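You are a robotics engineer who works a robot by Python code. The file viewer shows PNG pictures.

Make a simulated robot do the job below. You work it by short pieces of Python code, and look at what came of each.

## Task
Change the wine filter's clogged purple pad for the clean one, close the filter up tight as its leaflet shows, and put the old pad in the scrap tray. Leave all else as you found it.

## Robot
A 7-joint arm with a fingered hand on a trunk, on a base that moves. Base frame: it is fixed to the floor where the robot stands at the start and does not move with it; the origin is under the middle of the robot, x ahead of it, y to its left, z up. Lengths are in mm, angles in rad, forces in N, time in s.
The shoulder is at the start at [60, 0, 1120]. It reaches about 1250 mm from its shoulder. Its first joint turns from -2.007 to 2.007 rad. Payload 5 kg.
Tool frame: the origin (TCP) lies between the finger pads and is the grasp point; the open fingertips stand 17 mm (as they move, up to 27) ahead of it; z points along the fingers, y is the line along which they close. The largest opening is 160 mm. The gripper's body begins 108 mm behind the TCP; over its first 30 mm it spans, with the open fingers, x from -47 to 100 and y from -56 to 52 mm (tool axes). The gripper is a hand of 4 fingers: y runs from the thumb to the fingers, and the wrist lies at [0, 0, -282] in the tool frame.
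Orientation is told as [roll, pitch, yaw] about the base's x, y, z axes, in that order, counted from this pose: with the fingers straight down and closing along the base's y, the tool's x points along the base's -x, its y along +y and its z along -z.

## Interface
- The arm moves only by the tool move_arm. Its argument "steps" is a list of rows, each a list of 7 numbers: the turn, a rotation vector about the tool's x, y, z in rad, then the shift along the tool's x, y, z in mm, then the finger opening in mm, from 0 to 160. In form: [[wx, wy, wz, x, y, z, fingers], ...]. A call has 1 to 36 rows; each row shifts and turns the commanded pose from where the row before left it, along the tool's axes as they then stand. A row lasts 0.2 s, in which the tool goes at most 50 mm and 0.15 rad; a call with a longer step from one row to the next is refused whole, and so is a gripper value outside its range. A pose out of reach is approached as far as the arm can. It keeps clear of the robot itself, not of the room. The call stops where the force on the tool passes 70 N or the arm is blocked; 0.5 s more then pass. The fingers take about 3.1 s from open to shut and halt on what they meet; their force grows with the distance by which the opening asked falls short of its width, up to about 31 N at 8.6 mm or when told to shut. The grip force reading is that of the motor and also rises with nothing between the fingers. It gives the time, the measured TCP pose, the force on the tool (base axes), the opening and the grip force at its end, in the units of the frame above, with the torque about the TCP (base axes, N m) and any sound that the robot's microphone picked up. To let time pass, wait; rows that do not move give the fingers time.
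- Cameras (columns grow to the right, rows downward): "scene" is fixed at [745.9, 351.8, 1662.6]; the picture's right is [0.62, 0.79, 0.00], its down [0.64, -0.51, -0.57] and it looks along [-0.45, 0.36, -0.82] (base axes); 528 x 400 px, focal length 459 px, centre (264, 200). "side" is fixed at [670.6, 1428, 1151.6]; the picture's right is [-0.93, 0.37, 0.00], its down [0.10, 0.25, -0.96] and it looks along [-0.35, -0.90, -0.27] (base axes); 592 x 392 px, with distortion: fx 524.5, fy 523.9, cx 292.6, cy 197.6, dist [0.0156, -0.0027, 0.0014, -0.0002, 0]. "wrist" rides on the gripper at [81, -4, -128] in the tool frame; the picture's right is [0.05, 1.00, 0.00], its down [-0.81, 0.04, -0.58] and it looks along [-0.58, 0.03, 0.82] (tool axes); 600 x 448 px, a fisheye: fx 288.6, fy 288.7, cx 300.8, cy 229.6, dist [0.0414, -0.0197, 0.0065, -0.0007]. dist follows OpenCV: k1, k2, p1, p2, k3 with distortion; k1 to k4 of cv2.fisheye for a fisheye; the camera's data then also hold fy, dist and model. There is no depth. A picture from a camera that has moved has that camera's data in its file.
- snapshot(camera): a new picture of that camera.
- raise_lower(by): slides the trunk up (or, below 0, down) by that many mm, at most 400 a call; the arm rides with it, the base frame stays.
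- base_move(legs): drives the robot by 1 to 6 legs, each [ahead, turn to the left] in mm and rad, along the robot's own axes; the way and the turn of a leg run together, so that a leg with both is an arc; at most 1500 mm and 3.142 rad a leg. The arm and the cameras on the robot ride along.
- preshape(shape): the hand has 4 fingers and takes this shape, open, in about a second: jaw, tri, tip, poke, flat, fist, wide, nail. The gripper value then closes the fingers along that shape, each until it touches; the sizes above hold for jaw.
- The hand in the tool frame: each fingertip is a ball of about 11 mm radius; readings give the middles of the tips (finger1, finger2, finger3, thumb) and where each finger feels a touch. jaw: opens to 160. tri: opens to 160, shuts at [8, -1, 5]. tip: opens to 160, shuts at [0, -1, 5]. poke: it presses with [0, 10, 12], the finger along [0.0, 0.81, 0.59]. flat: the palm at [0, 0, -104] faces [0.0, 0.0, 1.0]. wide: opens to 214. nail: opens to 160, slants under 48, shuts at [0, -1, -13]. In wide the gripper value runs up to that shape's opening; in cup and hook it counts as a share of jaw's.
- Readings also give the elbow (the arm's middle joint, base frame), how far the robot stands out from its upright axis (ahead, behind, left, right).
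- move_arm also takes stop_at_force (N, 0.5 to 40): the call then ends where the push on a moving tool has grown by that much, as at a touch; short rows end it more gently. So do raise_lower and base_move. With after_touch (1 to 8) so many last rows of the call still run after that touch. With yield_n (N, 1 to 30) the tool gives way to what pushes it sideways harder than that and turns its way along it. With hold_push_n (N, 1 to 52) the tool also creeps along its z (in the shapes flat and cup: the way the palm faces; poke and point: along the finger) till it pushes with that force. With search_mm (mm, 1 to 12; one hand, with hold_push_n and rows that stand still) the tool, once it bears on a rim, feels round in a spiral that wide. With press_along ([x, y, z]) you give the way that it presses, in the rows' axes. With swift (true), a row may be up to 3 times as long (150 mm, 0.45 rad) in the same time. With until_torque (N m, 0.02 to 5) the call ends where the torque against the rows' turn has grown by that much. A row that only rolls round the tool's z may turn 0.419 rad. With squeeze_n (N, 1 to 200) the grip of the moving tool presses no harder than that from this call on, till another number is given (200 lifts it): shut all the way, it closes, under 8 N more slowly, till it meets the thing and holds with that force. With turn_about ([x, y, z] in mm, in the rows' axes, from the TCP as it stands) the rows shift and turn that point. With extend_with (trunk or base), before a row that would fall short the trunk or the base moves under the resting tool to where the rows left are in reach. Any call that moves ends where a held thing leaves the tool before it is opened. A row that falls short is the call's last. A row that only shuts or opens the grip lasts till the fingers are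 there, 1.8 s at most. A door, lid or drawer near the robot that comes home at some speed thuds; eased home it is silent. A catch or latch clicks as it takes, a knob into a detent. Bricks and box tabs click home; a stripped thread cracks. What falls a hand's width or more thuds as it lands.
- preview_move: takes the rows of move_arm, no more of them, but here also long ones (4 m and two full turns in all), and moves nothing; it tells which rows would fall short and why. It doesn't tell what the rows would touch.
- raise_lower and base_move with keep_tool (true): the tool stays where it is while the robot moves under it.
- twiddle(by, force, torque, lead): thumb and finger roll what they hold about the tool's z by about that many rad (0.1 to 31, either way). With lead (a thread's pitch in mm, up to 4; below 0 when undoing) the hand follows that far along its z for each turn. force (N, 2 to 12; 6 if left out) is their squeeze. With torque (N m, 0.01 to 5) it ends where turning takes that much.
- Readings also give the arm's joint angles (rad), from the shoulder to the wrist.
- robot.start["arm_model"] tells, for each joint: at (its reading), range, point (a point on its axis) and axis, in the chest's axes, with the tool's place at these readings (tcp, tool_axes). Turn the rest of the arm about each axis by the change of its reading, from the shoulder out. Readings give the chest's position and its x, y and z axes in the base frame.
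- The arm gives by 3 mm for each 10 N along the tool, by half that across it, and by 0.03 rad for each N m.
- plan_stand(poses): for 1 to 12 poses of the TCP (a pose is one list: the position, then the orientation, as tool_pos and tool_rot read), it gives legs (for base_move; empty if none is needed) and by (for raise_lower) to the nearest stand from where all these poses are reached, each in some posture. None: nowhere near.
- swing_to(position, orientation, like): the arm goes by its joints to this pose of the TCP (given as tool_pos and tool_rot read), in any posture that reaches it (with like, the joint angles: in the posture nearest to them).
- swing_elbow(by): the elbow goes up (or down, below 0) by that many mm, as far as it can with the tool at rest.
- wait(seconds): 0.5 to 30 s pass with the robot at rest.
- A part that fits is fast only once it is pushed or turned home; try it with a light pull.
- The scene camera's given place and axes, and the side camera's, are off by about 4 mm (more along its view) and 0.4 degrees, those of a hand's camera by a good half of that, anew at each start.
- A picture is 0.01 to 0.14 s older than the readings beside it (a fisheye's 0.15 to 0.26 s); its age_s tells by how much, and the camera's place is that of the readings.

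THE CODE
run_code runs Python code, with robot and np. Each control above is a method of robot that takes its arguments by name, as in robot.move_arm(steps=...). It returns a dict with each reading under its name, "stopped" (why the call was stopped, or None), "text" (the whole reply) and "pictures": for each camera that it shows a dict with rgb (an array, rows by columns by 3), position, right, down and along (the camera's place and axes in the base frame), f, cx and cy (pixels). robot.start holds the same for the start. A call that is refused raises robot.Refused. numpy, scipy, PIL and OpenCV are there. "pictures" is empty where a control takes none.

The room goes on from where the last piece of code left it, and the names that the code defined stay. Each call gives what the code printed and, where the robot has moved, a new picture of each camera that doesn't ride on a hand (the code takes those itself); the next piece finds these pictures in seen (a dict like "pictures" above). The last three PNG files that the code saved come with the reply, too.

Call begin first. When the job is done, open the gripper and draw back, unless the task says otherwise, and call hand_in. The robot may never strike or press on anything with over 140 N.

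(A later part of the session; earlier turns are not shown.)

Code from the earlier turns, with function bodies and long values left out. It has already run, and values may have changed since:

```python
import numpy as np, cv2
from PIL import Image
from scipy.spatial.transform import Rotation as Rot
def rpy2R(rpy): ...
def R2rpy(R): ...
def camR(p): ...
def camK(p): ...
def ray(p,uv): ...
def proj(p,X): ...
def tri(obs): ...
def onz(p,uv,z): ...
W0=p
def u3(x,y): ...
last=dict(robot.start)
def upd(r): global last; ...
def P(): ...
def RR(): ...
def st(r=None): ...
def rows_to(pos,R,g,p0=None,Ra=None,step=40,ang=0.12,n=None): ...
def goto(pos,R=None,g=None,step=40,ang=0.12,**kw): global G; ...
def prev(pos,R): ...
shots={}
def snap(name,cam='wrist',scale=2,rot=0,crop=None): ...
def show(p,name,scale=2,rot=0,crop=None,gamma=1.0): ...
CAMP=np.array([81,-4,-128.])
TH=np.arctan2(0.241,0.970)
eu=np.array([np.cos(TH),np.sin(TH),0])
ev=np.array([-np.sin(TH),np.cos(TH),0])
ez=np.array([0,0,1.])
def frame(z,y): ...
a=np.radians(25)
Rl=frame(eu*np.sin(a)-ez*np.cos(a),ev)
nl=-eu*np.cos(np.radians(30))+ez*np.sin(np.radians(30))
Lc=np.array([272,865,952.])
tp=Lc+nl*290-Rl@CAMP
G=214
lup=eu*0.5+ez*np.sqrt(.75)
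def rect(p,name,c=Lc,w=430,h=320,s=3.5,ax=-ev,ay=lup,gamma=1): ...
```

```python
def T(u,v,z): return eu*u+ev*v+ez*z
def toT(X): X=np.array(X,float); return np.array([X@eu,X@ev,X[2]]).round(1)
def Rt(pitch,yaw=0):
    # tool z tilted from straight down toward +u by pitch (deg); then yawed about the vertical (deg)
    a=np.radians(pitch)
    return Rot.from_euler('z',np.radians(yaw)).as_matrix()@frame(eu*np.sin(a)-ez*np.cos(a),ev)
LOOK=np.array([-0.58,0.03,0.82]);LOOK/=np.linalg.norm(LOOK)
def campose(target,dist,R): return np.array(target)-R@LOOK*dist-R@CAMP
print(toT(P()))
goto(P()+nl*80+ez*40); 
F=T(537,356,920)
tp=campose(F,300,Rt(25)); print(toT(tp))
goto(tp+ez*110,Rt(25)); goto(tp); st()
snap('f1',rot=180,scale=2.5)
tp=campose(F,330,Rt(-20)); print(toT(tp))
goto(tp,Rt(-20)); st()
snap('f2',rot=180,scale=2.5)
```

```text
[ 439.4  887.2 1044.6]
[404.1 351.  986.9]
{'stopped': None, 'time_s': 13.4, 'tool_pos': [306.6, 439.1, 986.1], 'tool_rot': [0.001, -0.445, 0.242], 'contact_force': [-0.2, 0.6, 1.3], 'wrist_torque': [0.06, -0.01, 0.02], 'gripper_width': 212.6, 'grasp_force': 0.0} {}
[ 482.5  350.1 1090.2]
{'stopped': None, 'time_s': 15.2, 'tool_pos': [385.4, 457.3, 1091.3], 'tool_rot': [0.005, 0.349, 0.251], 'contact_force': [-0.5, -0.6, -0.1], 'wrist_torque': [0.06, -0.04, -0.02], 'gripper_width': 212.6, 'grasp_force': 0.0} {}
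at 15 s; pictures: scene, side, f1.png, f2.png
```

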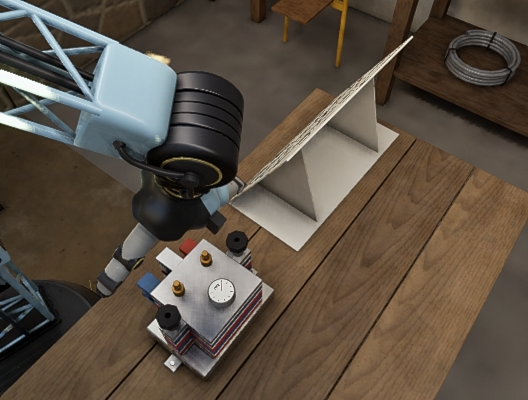

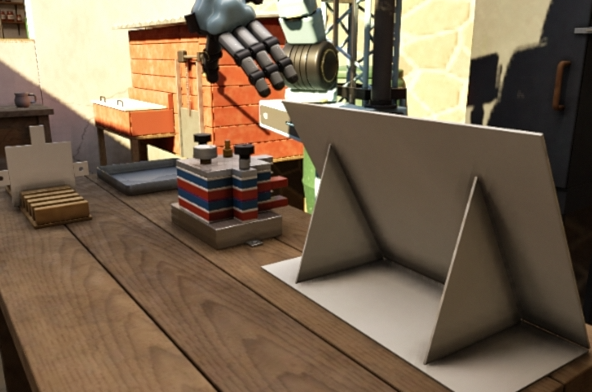

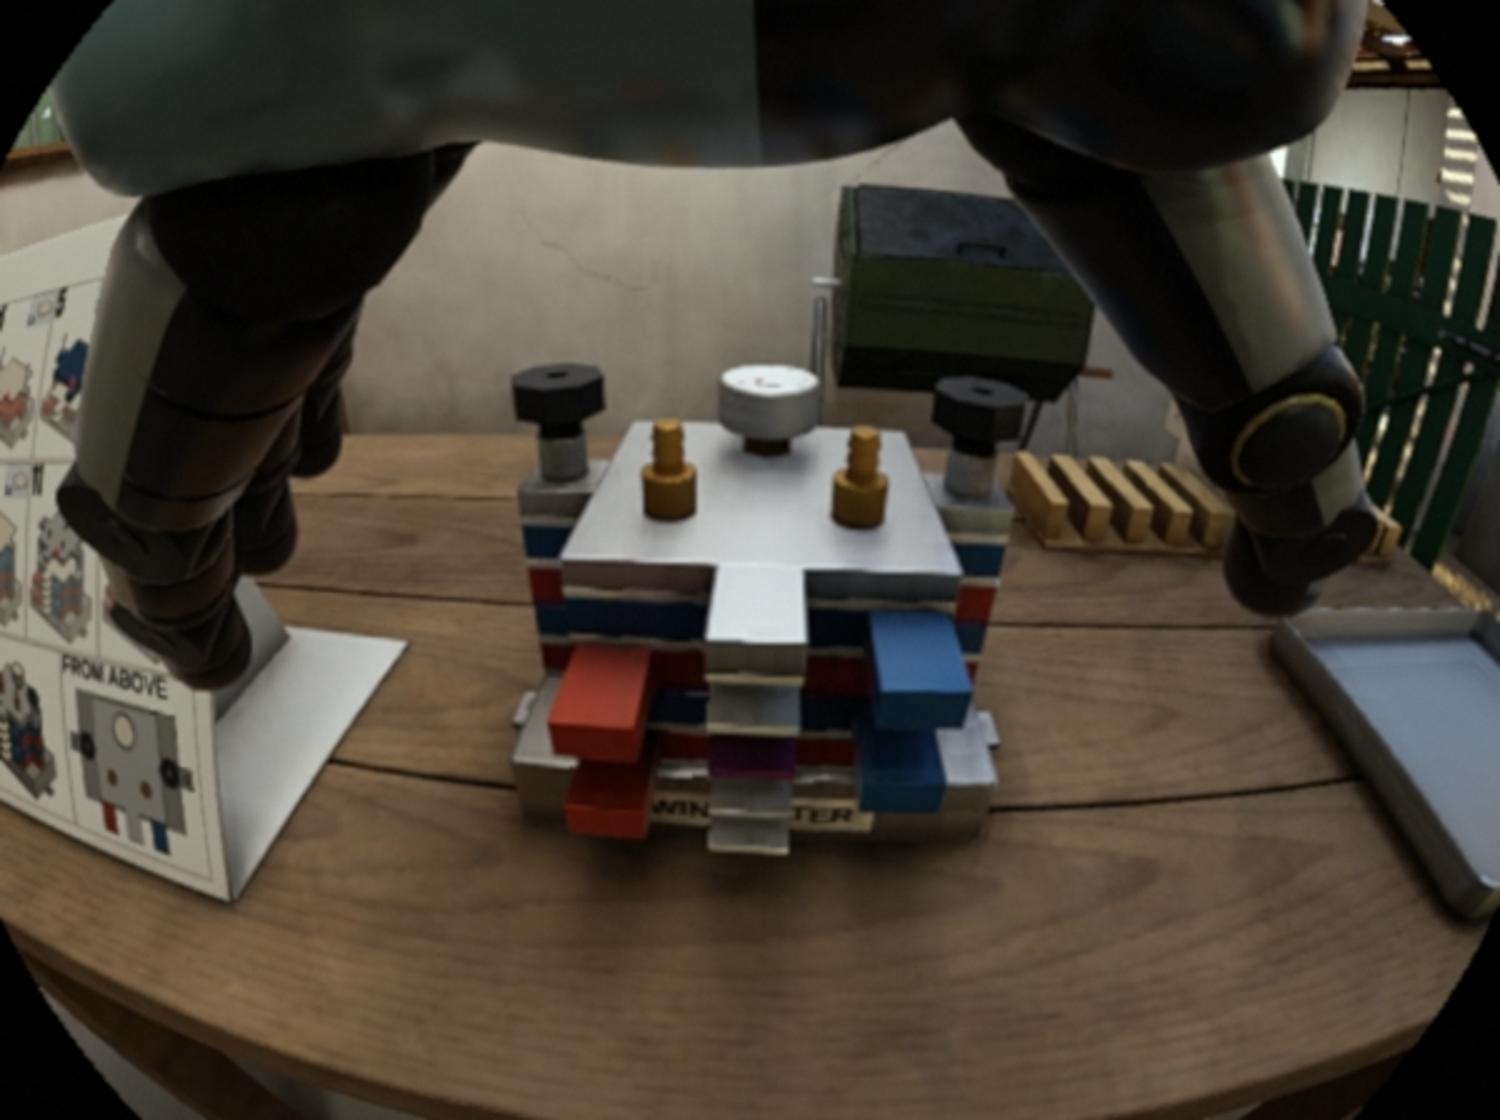

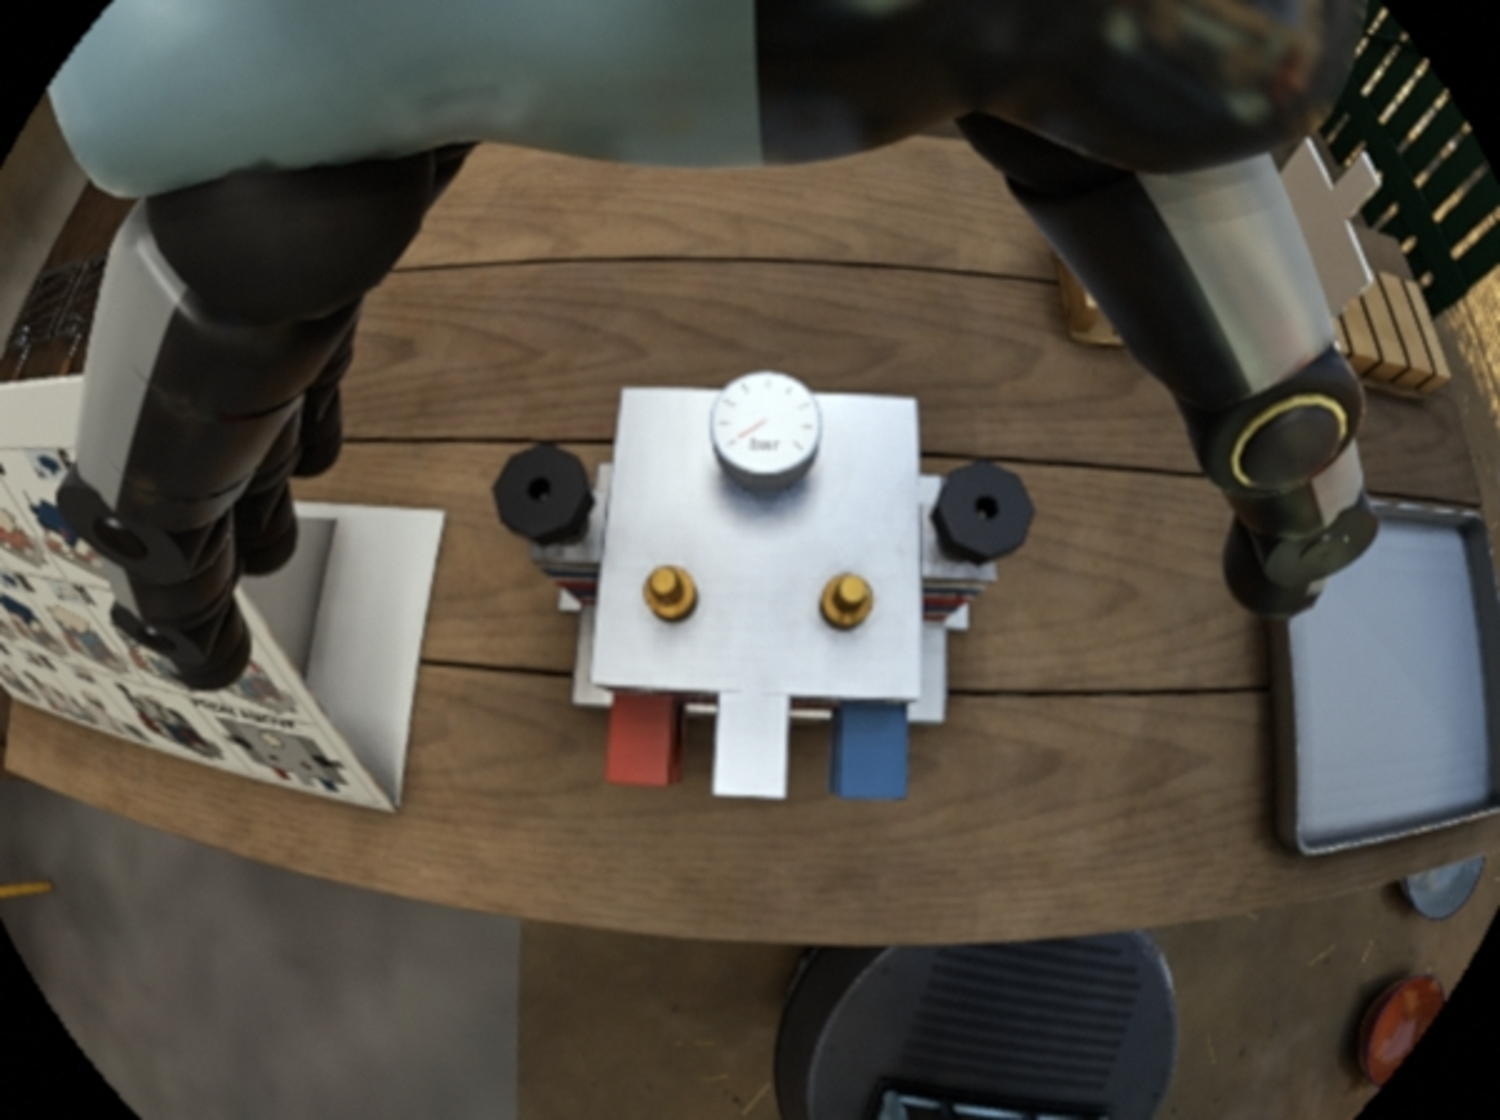

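```python
goto(T(480,300,1150),Rt(-10))
goto(T(560,20,1130),Rt(-5)); st()
snap('r1',rot=180,scale=2.5)
goto(T(500,20,1000),Rt(20)); st()
snap('r2',rot=180,scale=2.5)
print(last['joint angles'],last['elbow'])
```

```text
{'stopped': None, 'time_s': 18.1, 'tool_pos': [538.1, 154.8, 1132.1], 'tool_rot': [-0.001, 0.089, 0.24], 'contact_force': [-0.3, 0.8, -0.3], 'wrist_torque': [-0.01, -0.03, -0.02], 'gripper_width': 212.6, 'grasp_force': 0.0} {}
{'stopped': None, 'time_s': 19.3, 'tool_pos': [481.8, 140.7, 1000.9], 'tool_rot': [-0.005, -0.35, 0.244], 'contact_force': [0.3, 0.4, 0.3], 'wrist_torque': [-0.02, -0.03, 0.02], 'gripper_width': 212.6, 'grasp_force': 0.1} {}
[-0.284, 0.01, 0.063, 2.524, -0.159, 0.262, -1.321] [105.6, 16.1, 1618.8]
at 19 s; pictures: scene, side, r1.png, r2.png
```

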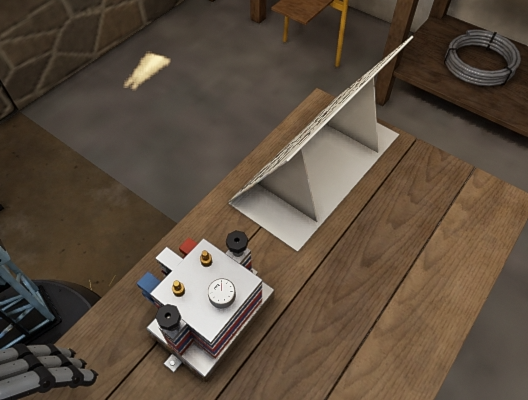

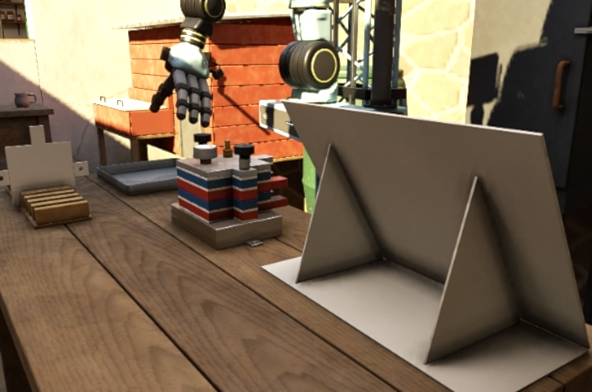

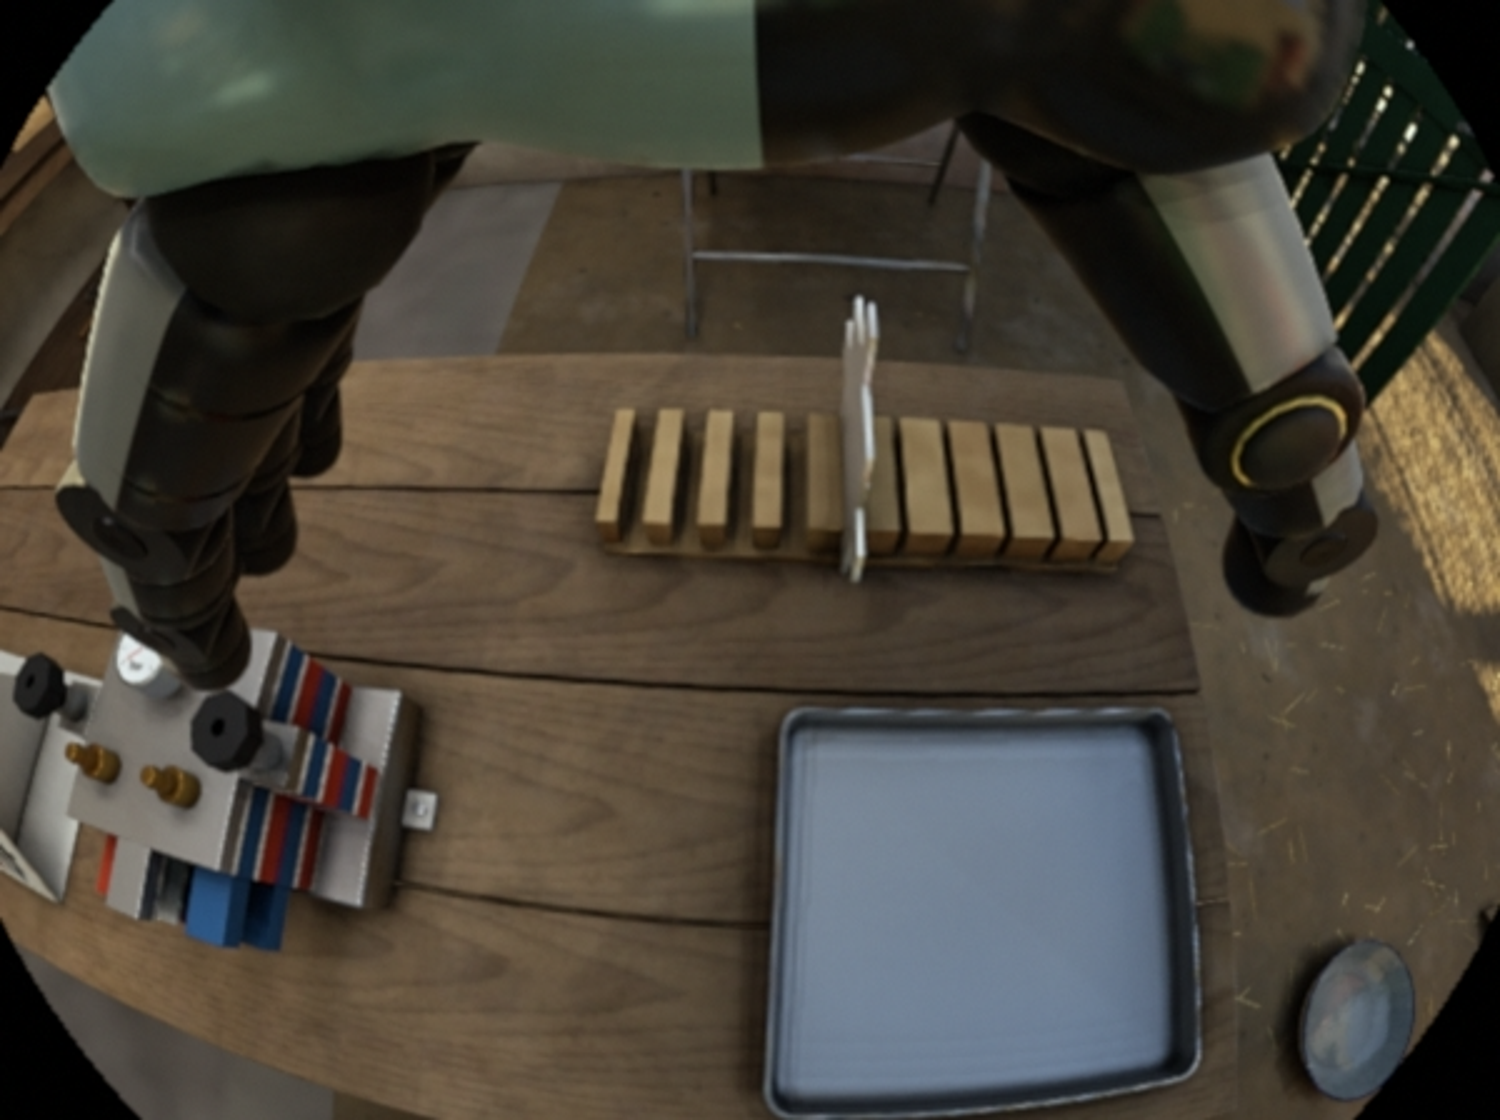

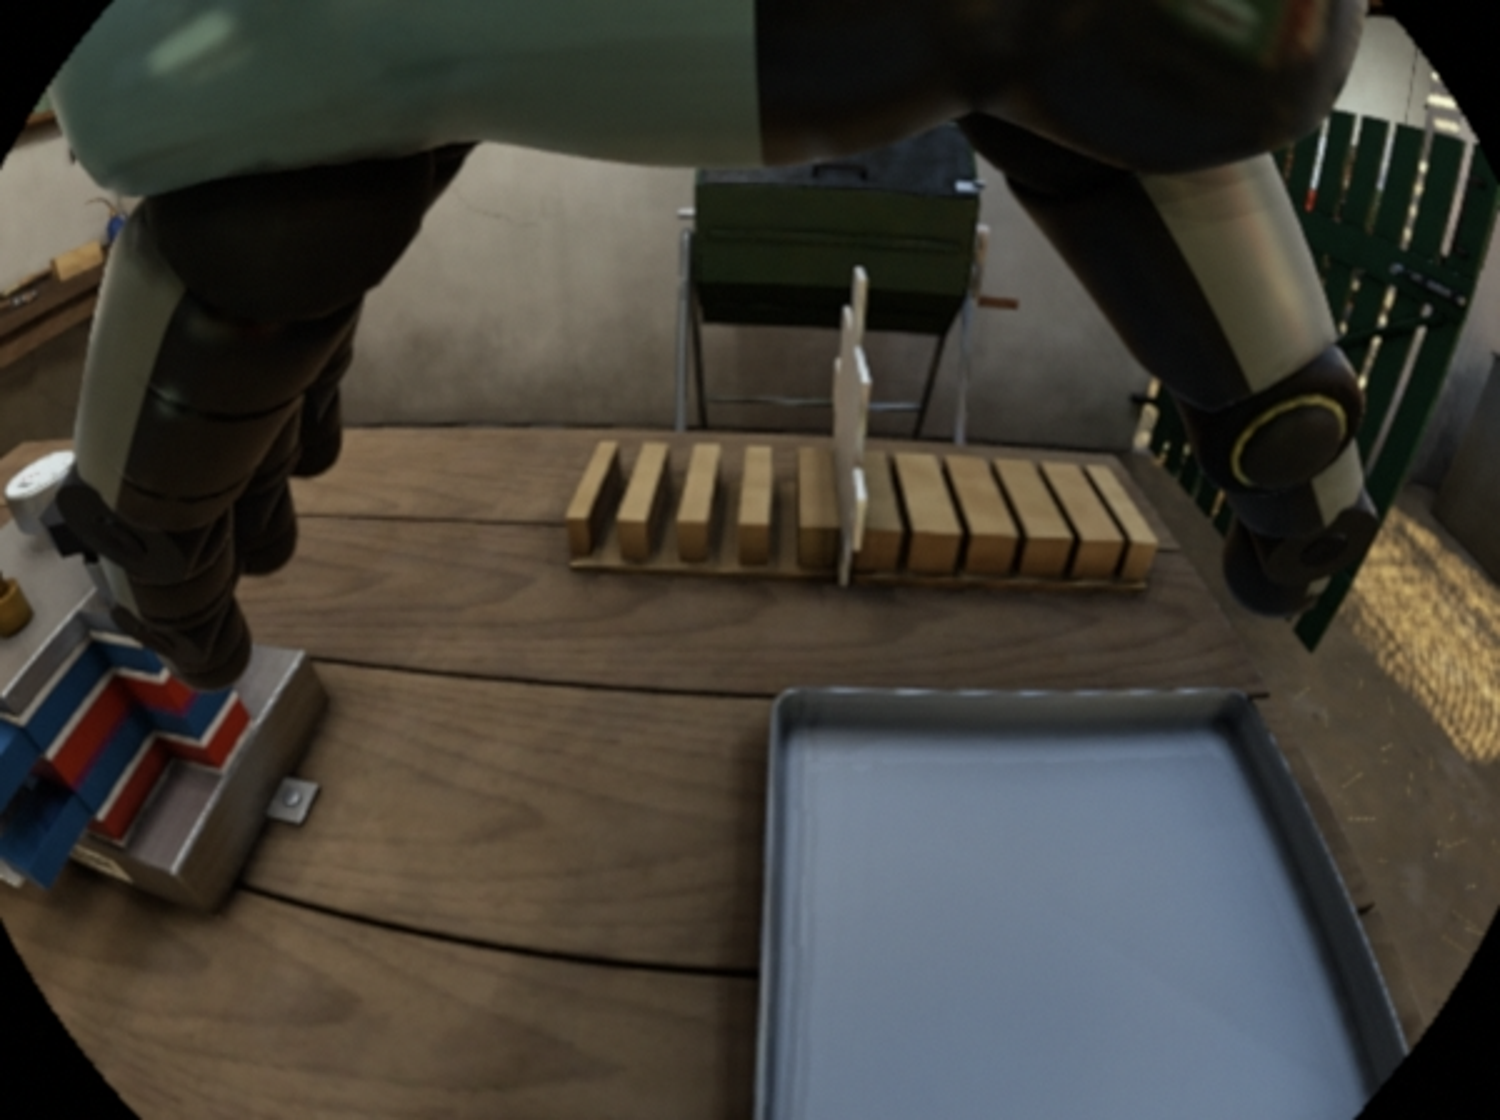

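```python
def w(x,y,s=2.5): return (599-((x+.5)/s-.5),447-((y+.5)/s-.5))
def tt(name,*obs):
    X,e=tri([(shots[n],w(x,y)) for n,x,y in obs]); print(name,toT(X),e); return X
tt('knobL',('f1',557,374),('f2',540,487),('r1',36,684))
tt('knobR',('f1',981,387),('f2',986,508),('r1',220,727))
tt('lid FL',('f1',561,559),('f2',592,683),('r1',68,814))
tt('lid FR',('f1',961,574),('f2',920,697),('r1',218,869))
tt('lid BL',('f1',632,422),('f2',622,388))
tt('lid BR',('f1',906,431),('f2',917,398),('r1',275,632))
tt('tab L',('f1',707,641),('f2',713,795))
tt('tab R',('f1',806,643),('f2',786,797))
tt('red L',('f1',549,722),('f2',607,781))
tt('blue R',('f1',971,694),('f2',907,797))
tt('base FL',('f1',513,763),('f2',574,703))
tt('base FR',('f1',997,784),('f2',945,721),('r1',362,905))
tt('gauge',('f1',769,381),('f2',766,421))
tt('foot',('r1',420,808),('r2',293,799))
tt('pad tab near',('r1',873,305),('r2',861,271))
tt('pad near corner',('r1',869,457),('r2',866,383))
tt('pad ear near top',('r1',860,552),('r2',861,500))
tt('rack L near top',('r1',596,520),('r2',567,516))
tt('rack L far top',('r1',617,409),('r2',600,443))
tt('rack R near top',('r1',1133,541),('r2',1157,545))
tt('tray far L',('r1',786,712),('r2',778,692))
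tt('tray far R',('r1',1168,712),('r2',1249,693))
tt('table corner',('r1',1120,380),('r2',1132,452))
tt('seam',('r1',1197,690),('r2',1268,695))
for n,x,y in [('r1',770,1110),('r1',1198,1070)]: print(toT(onz(shots[n],w(x,y),845)))
for n,x,y in [('f2',760,945),('f2',400,808),('f2',443,511),('r1',600,355),('r1',30,395)]: print(toT(onz(shots[n],w(x,y),820)))
```

```text
knobL [542.  432.8 987.3] [2.5, 1.4, 2.7]
knobR [541.8 266.2 989.9] [2.4, 2.5, 1.7]
lid FL [474.6 415.8 945.2] [1.1, 3.3, 3.0]
lid FR [474.9 282.8 946.5] [1.8, 3.2, 2.2]
lid BL [603.7 416.4 947.8] [0.7, 0.7]
lid BR [607.1 282.4 947.7] [1.0, 2.4, 2.0]
tab L [429.7 363.1 949.8] [0.4, 0.4]
tab R [430.6 335.6 950. ] [1.5, 1.5]
red L [429.5 412.2 915.6] [0.2, 0.2]
blue R [431.  285.4 933.2] [2.7, 2.7]
base FL [465.1 446.  855.8] [0.3, 0.3]
base FR [470.7 248.  849.2] [2.8, 5.7, 4.1]
gauge [574.9 349.9 978.9] [1.0, 1.0]
foot [543.5 237.1 815.5] [2.3, 2.3]
pad tab near [810.7 -37.  994.8] [2.1, 2.1]
pad near corner [732.5 -35.7 953.1] [2.1, 2.1]
pad ear near top [703.1 -36.2 899.2] [2.5, 2.5]
rack L near top [745.8 136.6 853.7] [2.3, 2.3]
rack L far top [846.1 137.3 853.8] [2.7, 2.7]
rack R near top [ 751.  -250.7  848.8] [2.3, 2.3]
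tray far L [622.8   3.2 837.7] [2.8, 2.8]
tray far R [ 623.6 -260.9  836.7] [0.4, 0.4]
table corner [ 931.8 -306.1  829.8] [7.1, 7.1]
seam [ 649.4 -308.8  807. ] [1.3, 1.3]
[3.875e+02 5.000e-01 8.450e+02]
[ 386.5 -256.8  845. ]
[332.2 339.5 820. ]
[389.6 563.6 820. ]
[580.4 558.  820. ]
[938.5 169.9 820. ]
[936.2 990.7 820. ]
at 19 s; pictures: none, as the robot has not moved
```

```python
def grab(name,cam='wrist'):
    p=dict(robot.snapshot(camera=cam)['pictures'][cam]); p['tool']=(P(),RR()); shots[name]=p; return p
def settle(t=0.5): return upd(robot.wait(seconds=t))
goto(T(450,100,1150),Rt(0)); goto(T(330,450,1180),Rt(10)); 
cal=[]
views=[(25,0,0),(0,0,0),(45,0,0),(20,30,0),(20,-30,0),(25,0,50),(25,0,-50),(10,0,90),(10,0,-90),(10,0,-45),(25,0,0)]
Rs=[]
for pitch,yaw,roll in views:
    R=Rt(pitch,yaw); ax=R@LOOK
    R=Rot.from_rotvec(ax*np.radians(roll)).as_matrix()@R
    tp=campose(Lc,320,R)
    pts=np.array([tp+R@np.array(q) for q in [[50,130,0],[-50,130,0],[0,-132,0],[100,0,-128],[-50,60,-167],[-50,-60,-167],[0,0,-282]]])
    print((pitch,yaw,roll),toT(tp),'min dist leaflet',((pts-Lc)@nl).min().round(),'zmin',pts[:,2].min().round())
    Rs.append((tp,R))
    prev(tp,R)
```

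```text
(25, 0, 0) [ 322.3  768.3 1028.8] min dist leaflet 140.0 zmin 1008.0
every row is in reach
fingertips at the last pose, as now bent (base frame): [[67.0, 931.0, 1030.0], [94.0, 937.0, 1043.0], [120.0, 944.0, 1056.0], [149.0, 708.0, 1045.0]]
(0, 0, 0) [ 368.8  768.3 1085.1] min dist leaflet 113.0 zmin 1085.0
every row is in reach
fingertips at the last pose, as now bent (base frame): [[114.0, 942.0, 1100.0], [143.0, 949.0, 1100.0], [172.0, 956.0, 1100.0], [200.0, 720.0, 1104.0]]
(45, 0, 0) [305.1 768.3 972.8] min dist leaflet 143.0 zmin 937.0
every row is in reach
fingertips at the last pose, as now bent (base frame): [[53.0, 928.0, 963.0], [74.0, 933.0, 985.0], [94.0, 938.0, 1006.0], [128.0, 703.0, 986.0]]
(20, 30, 0) [ 351.5  697.6 1041.6] min dist leaflet 92.0 zmin 1025.0
every row is in reach
fingertips at the last pose, as now bent (base frame): [[68.0, 825.0, 1045.0], [88.0, 845.0, 1055.0], [108.0, 864.0, 1066.0], [251.0, 674.0, 1059.0]]
(20, -30, 0) [ 345.9  840.6 1041.6] min dist leaflet 71.0 zmin 1025.0
every row is in reach
fingertips at the last pose, as now bent (base frame): [[133.0, 1022.0, 1047.0], [160.0, 1014.0, 1057.0], [187.0, 1006.0, 1067.0], [94.0, 788.0, 1060.0]]
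(25, 0, 50) [ 323.3  774.5 1031. ] min dist leaflet 138.0 zmin 944.0
every row is in reach
fingertips at the last pose, as now bent (base frame): [[120.0, 921.0, 1116.0], [147.0, 909.0, 1120.0], [174.0, 896.0, 1124.0], [94.0, 738.0, 967.0]]
(25, 0, -50) [ 324.   762.6 1031.5] min dist leaflet 139.0 zmin 935.0
every row is in reach
fingertips at the last pose, as now bent (base frame): [[45.0, 863.0, 959.0], [62.0, 886.0, 965.0], [79.0, 910.0, 971.0], [180.0, 760.0, 1126.0]]
(10, 0, 90) [ 352.2  776.6 1070.4] min dist leaflet 98.0 zmin 979.0
every row is in reach
fingertips at the last pose, as now bent (base frame): [[213.0, 872.0, 1174.0], [231.0, 852.0, 1161.0], [249.0, 832.0, 1148.0], [64.0, 808.0, 1001.0]]
(10, 0, -90) [ 353.3  761.1 1070.9] min dist leaflet 133.0 zmin 957.0
every row is in reach
fingertips at the last pose, as now bent (base frame): [[67.0, 784.0, 1006.0], [73.0, 811.0, 995.0], [79.0, 838.0, 984.0], [225.0, 850.0, 1171.0]]
(10, 0, -45) [ 349.3  763.  1066.9] min dist leaflet 142.0 zmin 1000.0
every row is in reach
fingertips at the last pose, as now bent (base frame): [[54.0, 874.0, 1020.0], [73.0, 896.0, 1021.0], [93.0, 919.0, 1022.0], [224.0, 763.0, 1144.0]]
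(25, 0, 0) [ 322.3  768.3 1028.8] min dist leaflet 140.0 zmin 1008.0
every row is in reach
fingertips at the last pose, as now bent (base frame): [[67.0, 931.0, 1030.0], [94.0, 937.0, 1043.0], [120.0, 944.0, 1056.0], [149.0, 708.0, 1045.0]]
at 23 s; pictures: scene, side
```

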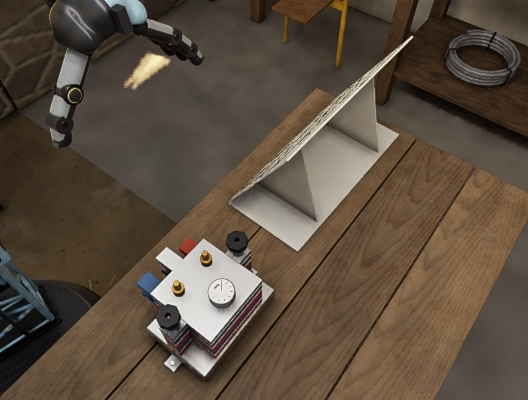

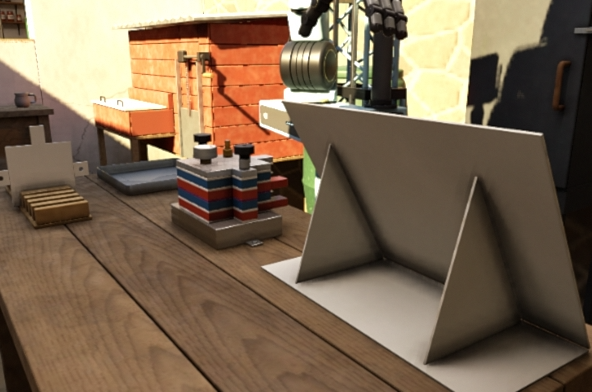

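```python
def viewpose(pitch,yaw,roll,target=Lc,d=320):
    R=Rt(pitch,yaw); R=Rot.from_rotvec(R@LOOK*np.radians(roll)).as_matrix()@R
    return campose(target,d,R),R
goto(T(300,700,1150),Rt(20))
cal=[]
for i,vw in enumerate([(25,0,0),(0,0,0),(20,25,0),(42,0,0),(20,-25,0),(25,0,0),(22,0,45),(10,0,80),(20,0,0),(22,0,-45),(10,0,-80),(8,0,-40),(25,0,0)]):
    tp,R=viewpose(*vw); r=goto(tp,R)
    if r['stopped']: break
    settle(0.6); p=grab('c%d'%i); cal.append(p)
    print(vw,(P()-tp).round(1),Rot.from_matrix(R.T@RR()).as_rotvec().round(3),'cam in tool',(RR().T@(p['position']-P())).round(1),last['joint angles'],last['chest position'])
ims=[rect(p,None,s=1.2) for p in cal[:12]]
Image.fromarray(np.vstack([np.hstack(ims[i:i+4]) for i in (0,4,8)])).save('cal.png')
```

```text
(25, 0, 0) [-0.5 -0.1 -2.1] [-0.009 -0.002 -0.008] cam in tool [  82.9   -5.2 -127.9] [-1.349, 0.78, 0.478, 1.332, -0.846, 1.178, 0.246] [-0.4, 0.6, 1119.1]
(0, 0, 0) [0.6 0.1 0.3] [-0.003 -0.005  0.001] cam in tool [  81.2   -4.5 -128.1] [-1.117, 0.871, 0.686, 1.04, -0.522, 1.381, -0.108] [-0.4, 0.6, 1119.3]
(20, 25, 0) [-2.6 -1.1  2.5] [ 0.001  0.005 -0.   ] cam in tool [  81.    -3.6 -125.8] [-1.089, 0.641, 0.649, 1.587, -0.819, 0.96, -0.185] [-0.4, 0.6, 1119.3]
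(42, 0, 0) [ 1.1  0.2 -3.3] [-0.001  0.     0.002] cam in tool [  79.5   -3.3 -126.9] [-1.527, 0.838, 0.339, 1.408, -1.103, 1.197, 0.527] [-0.4, 0.7, 1119.3]
(20, -25, 0) [1.1 1.2 0.2] [ 0.006 -0.001 -0.002] cam in tool [  81.1   -4.9 -127.3] [-1.445, 1.045, 0.445, 0.735, -0.712, 1.553, 0.393] [-0.4, 0.6, 1119.3]
(25, 0, 0) [-1.1 -0.7 -0.1] [ 0.002 -0.002  0.001] cam in tool [  80.9   -4.8 -126.9] [-1.337, 0.792, 0.508, 1.318, -0.864, 1.204, 0.262] [-0.6, 0.8, 1121.4]
(22, 0, 45) [-0.3 -0.1 -0.4] [-0.     0.007 -0.003] cam in tool [  80.1   -2.9 -128.9] [-1.388, 0.578, 0.293, 1.696, -1.087, 0.572, 1.194] [-0.6, 0.7, 1121.4]
(10, 0, 80) [-0.7  1.2  1.8] [ 0.001 -0.     0.   ] cam in tool [  80.6   -3.9 -127.3] [-1.504, 0.504, 0.082, 1.817, -1.571, 0.361, 2.3] [-0.6, 0.7, 1121.0]
(20, 0, 0) [ 1.9 -0.1  0.9] [ 0.001 -0.008  0.004] cam in tool [  81.4   -4.5 -127.8] [-1.244, 0.81, 0.621, 1.278, -0.845, 1.246, 0.206] [-1.3, 0.8, 1118.9]
(22, 0, -45) [-1.3 -0.7 -1.5] [-0.001  0.004 -0.001] cam in tool [  80.5   -4.1 -126.6] [-1.452, 1.063, 0.555, 0.852, -0.983, 1.803, -0.508] [-1.3, 0.9, 1118.8]
(10, 0, -80) [0.8 1.  0.2] [ 0.002 -0.002 -0.003] cam in tool [  81.2   -4.6 -126.8] [-1.578, 1.197, 0.344, 0.522, -1.014, 2.016, -1.333] [0.1, -0.4, 1120.3]
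(8, 0, -40) [-0.8 -0.3 -0.4] [-0.004 -0.     0.001] cam in tool [  81.7   -5.1 -127.3] [-1.41, 1.038, 0.469, 0.719, -0.705, 1.794, -0.665] [0.1, -0.4, 1120.3]
(25, 0, 0) [-0.8 -1.9  0.8] [-0.003 -0.001 -0.001] cam in tool [  80.    -3.6 -126.8] [-1.415, 0.761, 0.361, 1.325, -0.757, 1.148, 0.204] [0.1, -0.4, 1120.3]
at 55 s; pictures: scene, side
```

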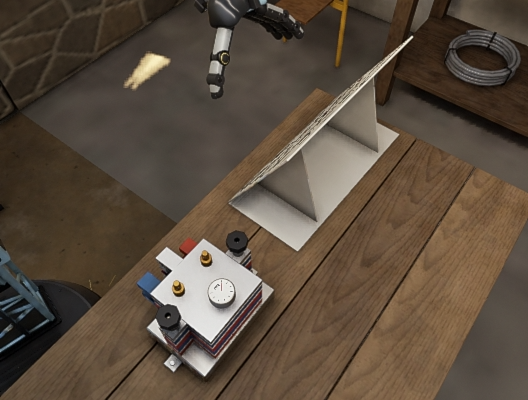

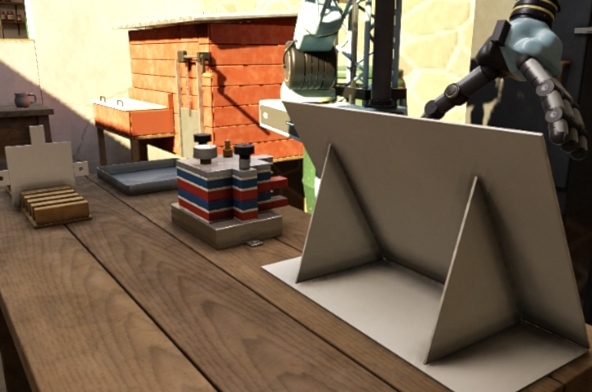

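```python
from scipy.optimize import least_squares
sc=2.0
ims=[cv2.cvtColor(rect(p,None,s=sc),cv2.COLOR_RGB2GRAY) for p in cal]
ref=ims[0]
pts=cv2.goodFeaturesToTrack(ref,150,0.03,22)[:,0]
def rectX(q,w=430,h=320,s=sc): return Lc+(q[0]/s-w/2)*(-ev)+(h/2-q[1]/s)*lup
obs=[];X0=[]
hw=18;sr=26
for q in pts:
    x,y=int(q[0]),int(q[1])
    if min(x,y)<hw+sr or x>ref.shape[1]-hw-sr-1 or y>ref.shape[0]-hw-sr-1: continue
    t=ref[y-hw:y+hw+1,x-hw:x+hw+1]
    if np.percentile(t,70)<90: continue
    o=[]
    for i,im in enumerate(ims):
        m=cv2.matchTemplate(im[y-hw-sr:y+hw+sr+1,x-hw-sr:x+hw+sr+1],t,cv2.TM_CCOEFF_NORMED)
        _,mx,_,(a,b)=cv2.minMaxLoc(m)
        if mx<0.93 or a in(0,2*sr) or b in (0,2*sr): continue
        dx=0.5*(m[b,a-1]-m[b,a+1])/(m[b,a-1]-2*m[b,a]+m[b,a+1]); dy=0.5*(m[b-1,a]-m[b+1,a])/(m[b-1,a]-2*m[b,a]+m[b+1,a])
        o.append((i,proj(cal[i],rectX((x+a-sr+dx,y+b-sr+dy)))[0]))
    if len(o)>=8:
        for i,uv in o: obs.append((i,len(X0),uv))
        X0.append(rectX((x,y)))
X0=np.array(X0); print(len(X0),len(obs))
oi=np.array([o[0] for o in obs]);oj=np.array([o[1] for o in obs]);ouv=np.array([o[2] for o in obs])
def corr(p,m):
    q=dict(p); C=camR(p); 
    U,_,Vt=np.linalg.svd(C); C=U@Vt
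    q['position']=p['position']+C.T@m[3:6]; C2=Rot.from_rotvec(m[:3]).as_matrix()@C
    q['right'],q['down'],q['along']=C2
    if len(m)>6: q['f']=p['f']*(1+m[6]); q['fy']=p.get('fy',p['f'])*(1+m[6]); q['cx']=p['cx']+m[7]; q['cy']=p['cy']+m[8]
    return q
def res(x,nm=6):
    X=x[nm:].reshape(-1,3); out=np.zeros_like(ouv)
    for i,p in enumerate(cal):
        k=oi==i; out[k]=proj(corr(p,x[:nm]),X[oj[k]])-ouv[k]
    return out.ravel()
for nm in (6,9):
    s_=least_squares(res,np.r_[np.zeros(nm),X0.ravel()],loss='soft_l1',f_scale=0.3,args=(nm,),x_scale='jac')
    e=res(s_.x,nm).reshape(-1,2); print(nm,s_.x[:nm].round(4),'rms',np.sqrt((e**2).mean()),np.median(abs(e)))
    print([e[oi==i].mean(0).round(2).tolist() for i in range(len(cal))])
    if nm==6: M6=s_.x[:6].copy()
    else: M9=s_.x[:9].copy()
```

```text
123 1537
6 [ 3.800000e-03 -2.600000e-03 -4.200000e-03 -9.300000e-03  1.743000e-01
 -1.106237e+02] rms 0.4354393507149975 0.21516582579320698
[[0.1, 0.28], [-0.03, -0.3], [-0.22, -0.08], [0.03, 0.18], [0.99, -0.45], [0.15, 0.01], [0.19, -1.08], [0.01, 0.32], [-0.51, 0.47], [-0.12, -0.67], [-0.03, 0.67], [0.16, -0.13], [-0.41, 0.12]]
9 [-5.200000e-03 -2.100000e-03 -4.100000e-03 -4.940000e-02 -1.089000e+00
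 -1.144421e+02  1.120000e-02 -1.786000e-01 -3.384000e+00] rms 0.43173126971151327 0.220816625900909
[[0.1, 0.28], [-0.03, -0.31], [-0.18, -0.05], [0.04, 0.18], [0.94, -0.45], [0.16, 0.0], [0.19, -1.09], [0.01, 0.34], [-0.51, 0.45], [-0.13, -0.68], [-0.03, 0.66], [0.16, -0.13], [-0.41, 0.11]]
at 55 s; pictures: none, as the robot has not moved
```

```python
for i in range(3):
    settle(0.5); p=grab('t'); print(last['tool_pos'],last['tool_rot'],p['position'],p['along'],last['joint angles'])
tst=[]
for i in range(8):
    upd(robot.move_arm(steps=[[0,0,0,0,5,0,G]])); a=(last['tool_pos'],last['tool_rot']); p0=grab('t'); settle(0.8); p=grab('t'); tst.append(p)
    print(a,last['tool_pos'],last['tool_rot'],p0['position'],p['position'],p['along'])
print(last['text'])
```

```text
[126.7, 821.4, 1029.6] [0.002, -0.437, 0.245] [   5.3  787.2 1110.6] [ 0.8343  0.2393 -0.4967] [-1.415, 0.761, 0.361, 1.325, -0.757, 1.148, 0.204]
[126.7, 821.4, 1029.6] [0.002, -0.437, 0.245] [   5.3  787.2 1110.6] [ 0.8343  0.2394 -0.4967] [-1.415, 0.761, 0.361, 1.325, -0.757, 1.148, 0.204]
[126.7, 821.4, 1029.6] [0.002, -0.437, 0.245] [   5.3  787.2 1110.6] [ 0.8343  0.2394 -0.4967] [-1.415, 0.761, 0.361, 1.325, -0.757, 1.148, 0.204]
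([127.0, 826.5, 1030.0], [0.002, -0.437, 0.245]) [127.2, 826.6, 1029.8] [0.002, -0.437, 0.245] [   5.7  792.  1111. ] [   5.9  792.  1110.8] [ 0.8343  0.2399 -0.4965]
([125.2, 831.7, 1027.4], [0.001, -0.437, 0.245]) [125.4, 831.8, 1027.5] [0.002, -0.437, 0.245] [   2.3  796.6 1109.2] [   2.5  796.6 1109.2] [ 0.8345  0.2397 -0.4962]
([126.3, 837.1, 1028.4], [0.002, -0.437, 0.245]) [126.3, 837.2, 1028.2] [0.002, -0.437, 0.245] [   2.8  801.5 1111.6] [   2.8  801.7 1111.3] [ 0.8349  0.2391 -0.4957]
([124.4, 841.2, 1028.6], [0.002, -0.437, 0.245]) [124.4, 841.4, 1028.3] [0.002, -0.437, 0.245] [   1.8  806.7 1109.1] [   1.7  806.8 1108.8] [ 0.8349  0.2393 -0.4957]
([122.9, 846.4, 1028.2], [0.002, -0.437, 0.245]) [122.9, 846.4, 1028.3] [0.002, -0.437, 0.245] [5.000e-01 8.112e+02 1.110e+03] [4.000e-01 8.111e+02 1.110e+03] [ 0.8338  0.2406 -0.497 ]
([122.2, 851.4, 1028.8], [0.002, -0.437, 0.245]) [122.2, 851.4, 1028.5] [0.002, -0.437, 0.245] [-3.000e-01  8.172e+02  1.110e+03] [-4.0000e-01  8.1710e+02  1.1097e+03] [ 0.8339  0.2405 -0.4968]
([120.6, 855.2, 1027.9], [0.002, -0.437, 0.245]) [120.5, 855.7, 1027.4] [0.002, -0.437, 0.245] [  -3.1  819.9 1109.9] [  -3.1  820.3 1109.4] [ 0.8337  0.2392 -0.4977]
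([117.9, 860.2, 1029.3], [0.002, -0.437, 0.245]) [118.9, 860.6, 1029.9] [0.002, -0.437, 0.245] [  -5.6  825.6 1110.9] [  -4.2  824.9 1112.3] [ 0.8349  0.2405 -0.4951]
time_s: 69.1
tool_pos: [118.9, 860.6, 1029.9]
tool_rot: [0.002, -0.437, 0.245]
contact_force: [0.0, -0.4, -0.1]
mean force: [-0.02, 0.02, 0.05]
wrist_torque: [0.0, 0.02, -0.01]
gripper_width: 212.6
grasp_force: 0.0
shape: wide
fingertips: [[29.9, 116.8, -10.9], [0.2, 116.4, -11.2], [-30.3, 116.8, -10.8], [0.1, -118.1, -16.3]]
joint angles: [-1.449, 0.843, 0.358, 1.168, -0.754, 1.211, 0.164]
elbow: [95.2, 397.3, 1424.1]
trunk travel left (down, up): [-475.0, 515.0]
robot x, y, heading: [1.0, 0.9, 0.003]
stands out: [310.0, 310.0, 996.0, 350.0]
chest position: [0.1, -0.4, 1120.3]
chest axes: [[1.0, 0.0, 0.0], [0.0, 1.0, -0.0004], [0.0, 0.0004, 1.0]]
at 69 s; pictures: scene, side
```

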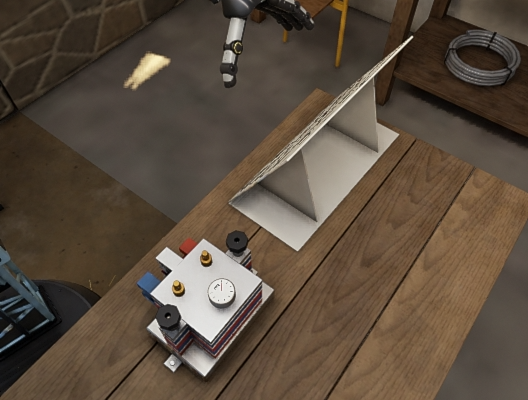

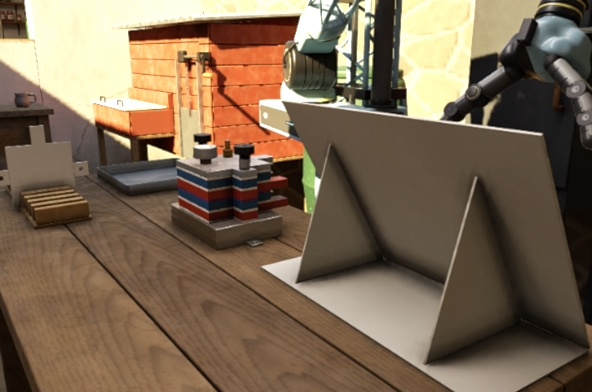

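```python
cal2=cal+[shots[n] for n in('l0','l1','l2','l3')]+[W0,shots['f1'],shots['f2']]+tst[-1:]
ims=[cv2.cvtColor(rect(p,None,s=sc),cv2.COLOR_RGB2GRAY) for p in cal2]
obs=[];X0=[]
for q in pts:
    x,y=int(q[0]),int(q[1])
    if min(x,y)<hw+sr or x>ref.shape[1]-hw-sr-1 or y>ref.shape[0]-hw-sr-1: continue
    t=ref[y-hw:y+hw+1,x-hw:x+hw+1]
    if np.percentile(t,70)<90: continue
    o=[]
    for i,im in enumerate(ims):
        m=cv2.matchTemplate(im[y-hw-sr:y+hw+sr+1,x-hw-sr:x+hw+sr+1],t,cv2.TM_CCOEFF_NORMED)
        _,mx,_,(a,b)=cv2.minMaxLoc(m)
        if mx<0.92 or a in(0,2*sr) or b in (0,2*sr): continue
        dx=0.5*(m[b,a-1]-m[b,a+1])/(m[b,a-1]-2*m[b,a]+m[b,a+1]); dy=0.5*(m[b-1,a]-m[b+1,a])/(m[b-1,a]-2*m[b,a]+m[b+1,a])
        o.append((i,proj(cal2[i],rectX((x+a-sr+dx,y+b-sr+dy)))[0]))
    if len(o)>=9:
        for i,uv in o: obs.append((i,len(X0),uv))
        X0.append(rectX((x,y)))
X0=np.array(X0)
oi=np.array([o[0] for o in obs]);oj=np.array([o[1] for o in obs]);ouv=np.array([o[2] for o in obs])
nv=len(cal2); print(np.bincount(oi,minlength=nv))
def res2(x):
    m=x[:6]; dv=x[6:6+6*nv].reshape(nv,6); X=x[6+6*nv:].reshape(-1,3); out=np.zeros_like(ouv)
    for i,p in enumerate(cal2):
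        k=oi==i
        if k.any(): out[k]=proj(corr(p,m+dv[i]),X[oj[k]])-ouv[k]
    return np.r_[out.ravel()/0.2,m[:3]/0.005,m[3:]/2.5,(dv[:,:3]/0.001).ravel(),(dv[:,3:]/0.6).ravel()]
s_=least_squares(res2,np.r_[np.zeros(6+6*nv),X0.ravel()],loss='soft_l1',f_scale=1.5,x_scale='jac',max_nfev=25)
print(s_.x[:6].round(4)); cov=np.linalg.inv(s_.jac.T@s_.jac); print(np.sqrt(np.diag(cov))[:6].round(4))
print(np.median(abs(res2(s_.x)[:ouv.size]))*.2)
print(s_.x[6:6+6*nv].reshape(nv,6).std(0).round(4))
M6=s_.x[:6].copy()
np.set_printoptions(suppress=True,linewidth=200)
def tt(name,*obs):
    X,e=tri([(corr(shots[n],M6),w(x,y)) for n,x,y in obs]); print(name,toT(X),e); return X
tt('knobL',('f1',557,374),('f2',540,487),('r1',36,684))
tt('knobR',('f1',981,387),('f2',986,508),('r1',220,727))
tt('lid FL',('f1',561,559),('f2',592,683),('r1',68,814))
tt('lid FR',('f1',961,574),('f2',920,697),('r1',218,869))
tt('lid BR',('f1',906,431),('f2',917,398),('r1',275,632))
tt('foot',('r1',420,808),('r2',293,799))
tt('rack L near top',('r1',596,520),('r2',567,516))
```

```text
[126 114 125 124 114 125 124 122 122 117 116 113 124 115  91  47 116  51
  25   9 118]
[ 0.0018 -0.0024 -0.005  -0.2984  0.9239 -0.5092]
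[6.000e-04 6.000e-04 1.200e-03 3.382e-01 3.333e-01 8.692e-01]
0.039442135156548375
[0.0022 0.0011 0.0016 0.5674 0.912  0.6745]
knobL [543.8 433.4 989.3] [2.0, 1.6, 2.2]
knobR [542.8 266.7 991.3] [1.6, 2.9, 2.1]
lid FL [476.3 416.9 946.9] [0.5, 3.6, 3.5]
lid FR [476.  283.7 947.7] [1.1, 3.4, 3.0]
lid BR [608.4 282.9 949.2] [0.9, 2.9, 3.0]
foot [545.5 239.6 816. ] [2.5, 2.5]
rack L near top [747.5 137.6 855.4] [2.3, 2.3]
at 69 s; pictures: none, as the robot has not moved
```

```python
M6=np.array([0.003,-0.0025,-0.0045,-0.15,0.5,-0.3])
class K: pass
def kreset():
    K.p=P(); K.R=RR(); K.v=0.6; K.lp=K.p.copy(); K.lR=K.R.copy()
kreset()
def kupd(force=False):
    if force or np.linalg.norm(K.p-K.lp)>4 or Rot.from_matrix(K.lR.T@K.R).magnitude()>0.03:
        d=P()-K.p; dr=Rot.from_matrix(RR()@K.R.T).as_rotvec()
        if np.linalg.norm(d)>5 or np.linalg.norm(dr)>0.025:
            print('  (tracker reset)',d.round(1),dr.round(3)); kreset(); return
        K.v+=0.03+ (np.linalg.norm(K.p-K.lp)/600)**2
        g=K.v/(K.v+0.6); K.p=K.p+g*d; K.R=Rot.from_rotvec(g*dr).as_matrix()@K.R; K.v*=1-g
        K.lp=K.p.copy(); K.lR=K.R.copy()
def run(rows,free=True,**kw):
    r=upd(robot.move_arm(steps=rows,**kw))
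    if r['stopped'] or any(k in kw for k in('yield_n','hold_push_n')):
        if r['stopped']: print('STOP',r['stopped'])
        kreset()
    else:
        for x in rows:
            K.p=K.p+K.R@np.array(x[3:6]); K.R=K.R@Rot.from_rotvec(x[:3]).as_matrix()
        if free: kupd()
    for l in r['text'].split('\n'):
        if 'sound' in l or 'hear' in l: print('   ',l)
    return r
def goto(pos=None,R=None,g=None,step=40,ang=0.12,free=True,tail=0,**kw):
    global G
    if g is not None: G=g
    R=K.R if R is None else R; pos=K.p if pos is None else pos
    rows=rows_to(pos,R,G,p0=K.p,Ra=K.R,step=step,ang=ang)+[[0,0,0,0,0,0,float(G)]]*tail
    for i in range(0,len(rows),36):
        r=run(rows[i:i+36],free=free,**kw)
        if r['stopped']: break
    return r
def rel(du=0,dv=0,dz=0,**kw): return goto(K.p+T(du,dv,dz),**kw)
def grip(g,n=1,**kw):
    global G
    G=g; return run([[0,0,0,0,0,0,float(g)]]*n,free=False,**kw)
def shape(s):
    global G
    upd(robot.preshape(shape=s)); G=214. if s=='wide' else 160.
def prev(pos,R):
    r=robot.preview_move(steps=rows_to(pos,R,min(G,160),p0=K.p,Ra=K.R,n=12)); print(r['text'])
def grab(name,cam='wrist',wait=0.6):
    if wait: settle(wait)
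    p=dict(robot.snapshot(camera=cam)['pictures'][cam])
    if cam=='wrist': p=corr(p,M6)
    p['tool']=(K.p.copy(),K.R.copy()); p['read']=(P(),RR()); shots[name]=p; return p
def snap(name,cam='wrist',scale=2.5,rot=180,crop=None,gamma=1,wait=0.6):
    p=grab(name,cam,wait); show(p,name,scale,rot if cam=='wrist' else 0,crop,gamma); return p
def fT(v): v=np.array(v,float); return np.array([v@eu,v@ev,v[2]]).round(2)
def st():
    r=last
    print('t',r['time_s'],'cmd',toT(K.p),'read',toT(P()),'rpy',r['tool_rot'],'F',fT(r.get('mean force',r['contact_force'])),'Tq',fT(r['wrist_torque']),'w',r['gripper_width'],'gf',r['grasp_force'],{k:v for k,v in r.items() if 'sound' in k or 'touch' in k or 'feel' in k})
def tt(name,*obs):
    X,e=tri([(shots[n],w(x,y)) for n,x,y in obs]); print(name,toT(X),e); return X
goto(T(330,600,1250),Rt(20)); shape('jaw')
Rh=Rt(70,25)
prev(T(700,420,1290),Rh)
```

```text
every row is in reach
fingertips at the last pose, as now bent (base frame): [[516.0, 644.0, 1259.0], [524.0, 650.0, 1287.0], [532.0, 657.0, 1315.0], [638.0, 505.0, 1288.0]]
at 72 s; pictures: scene, side
```

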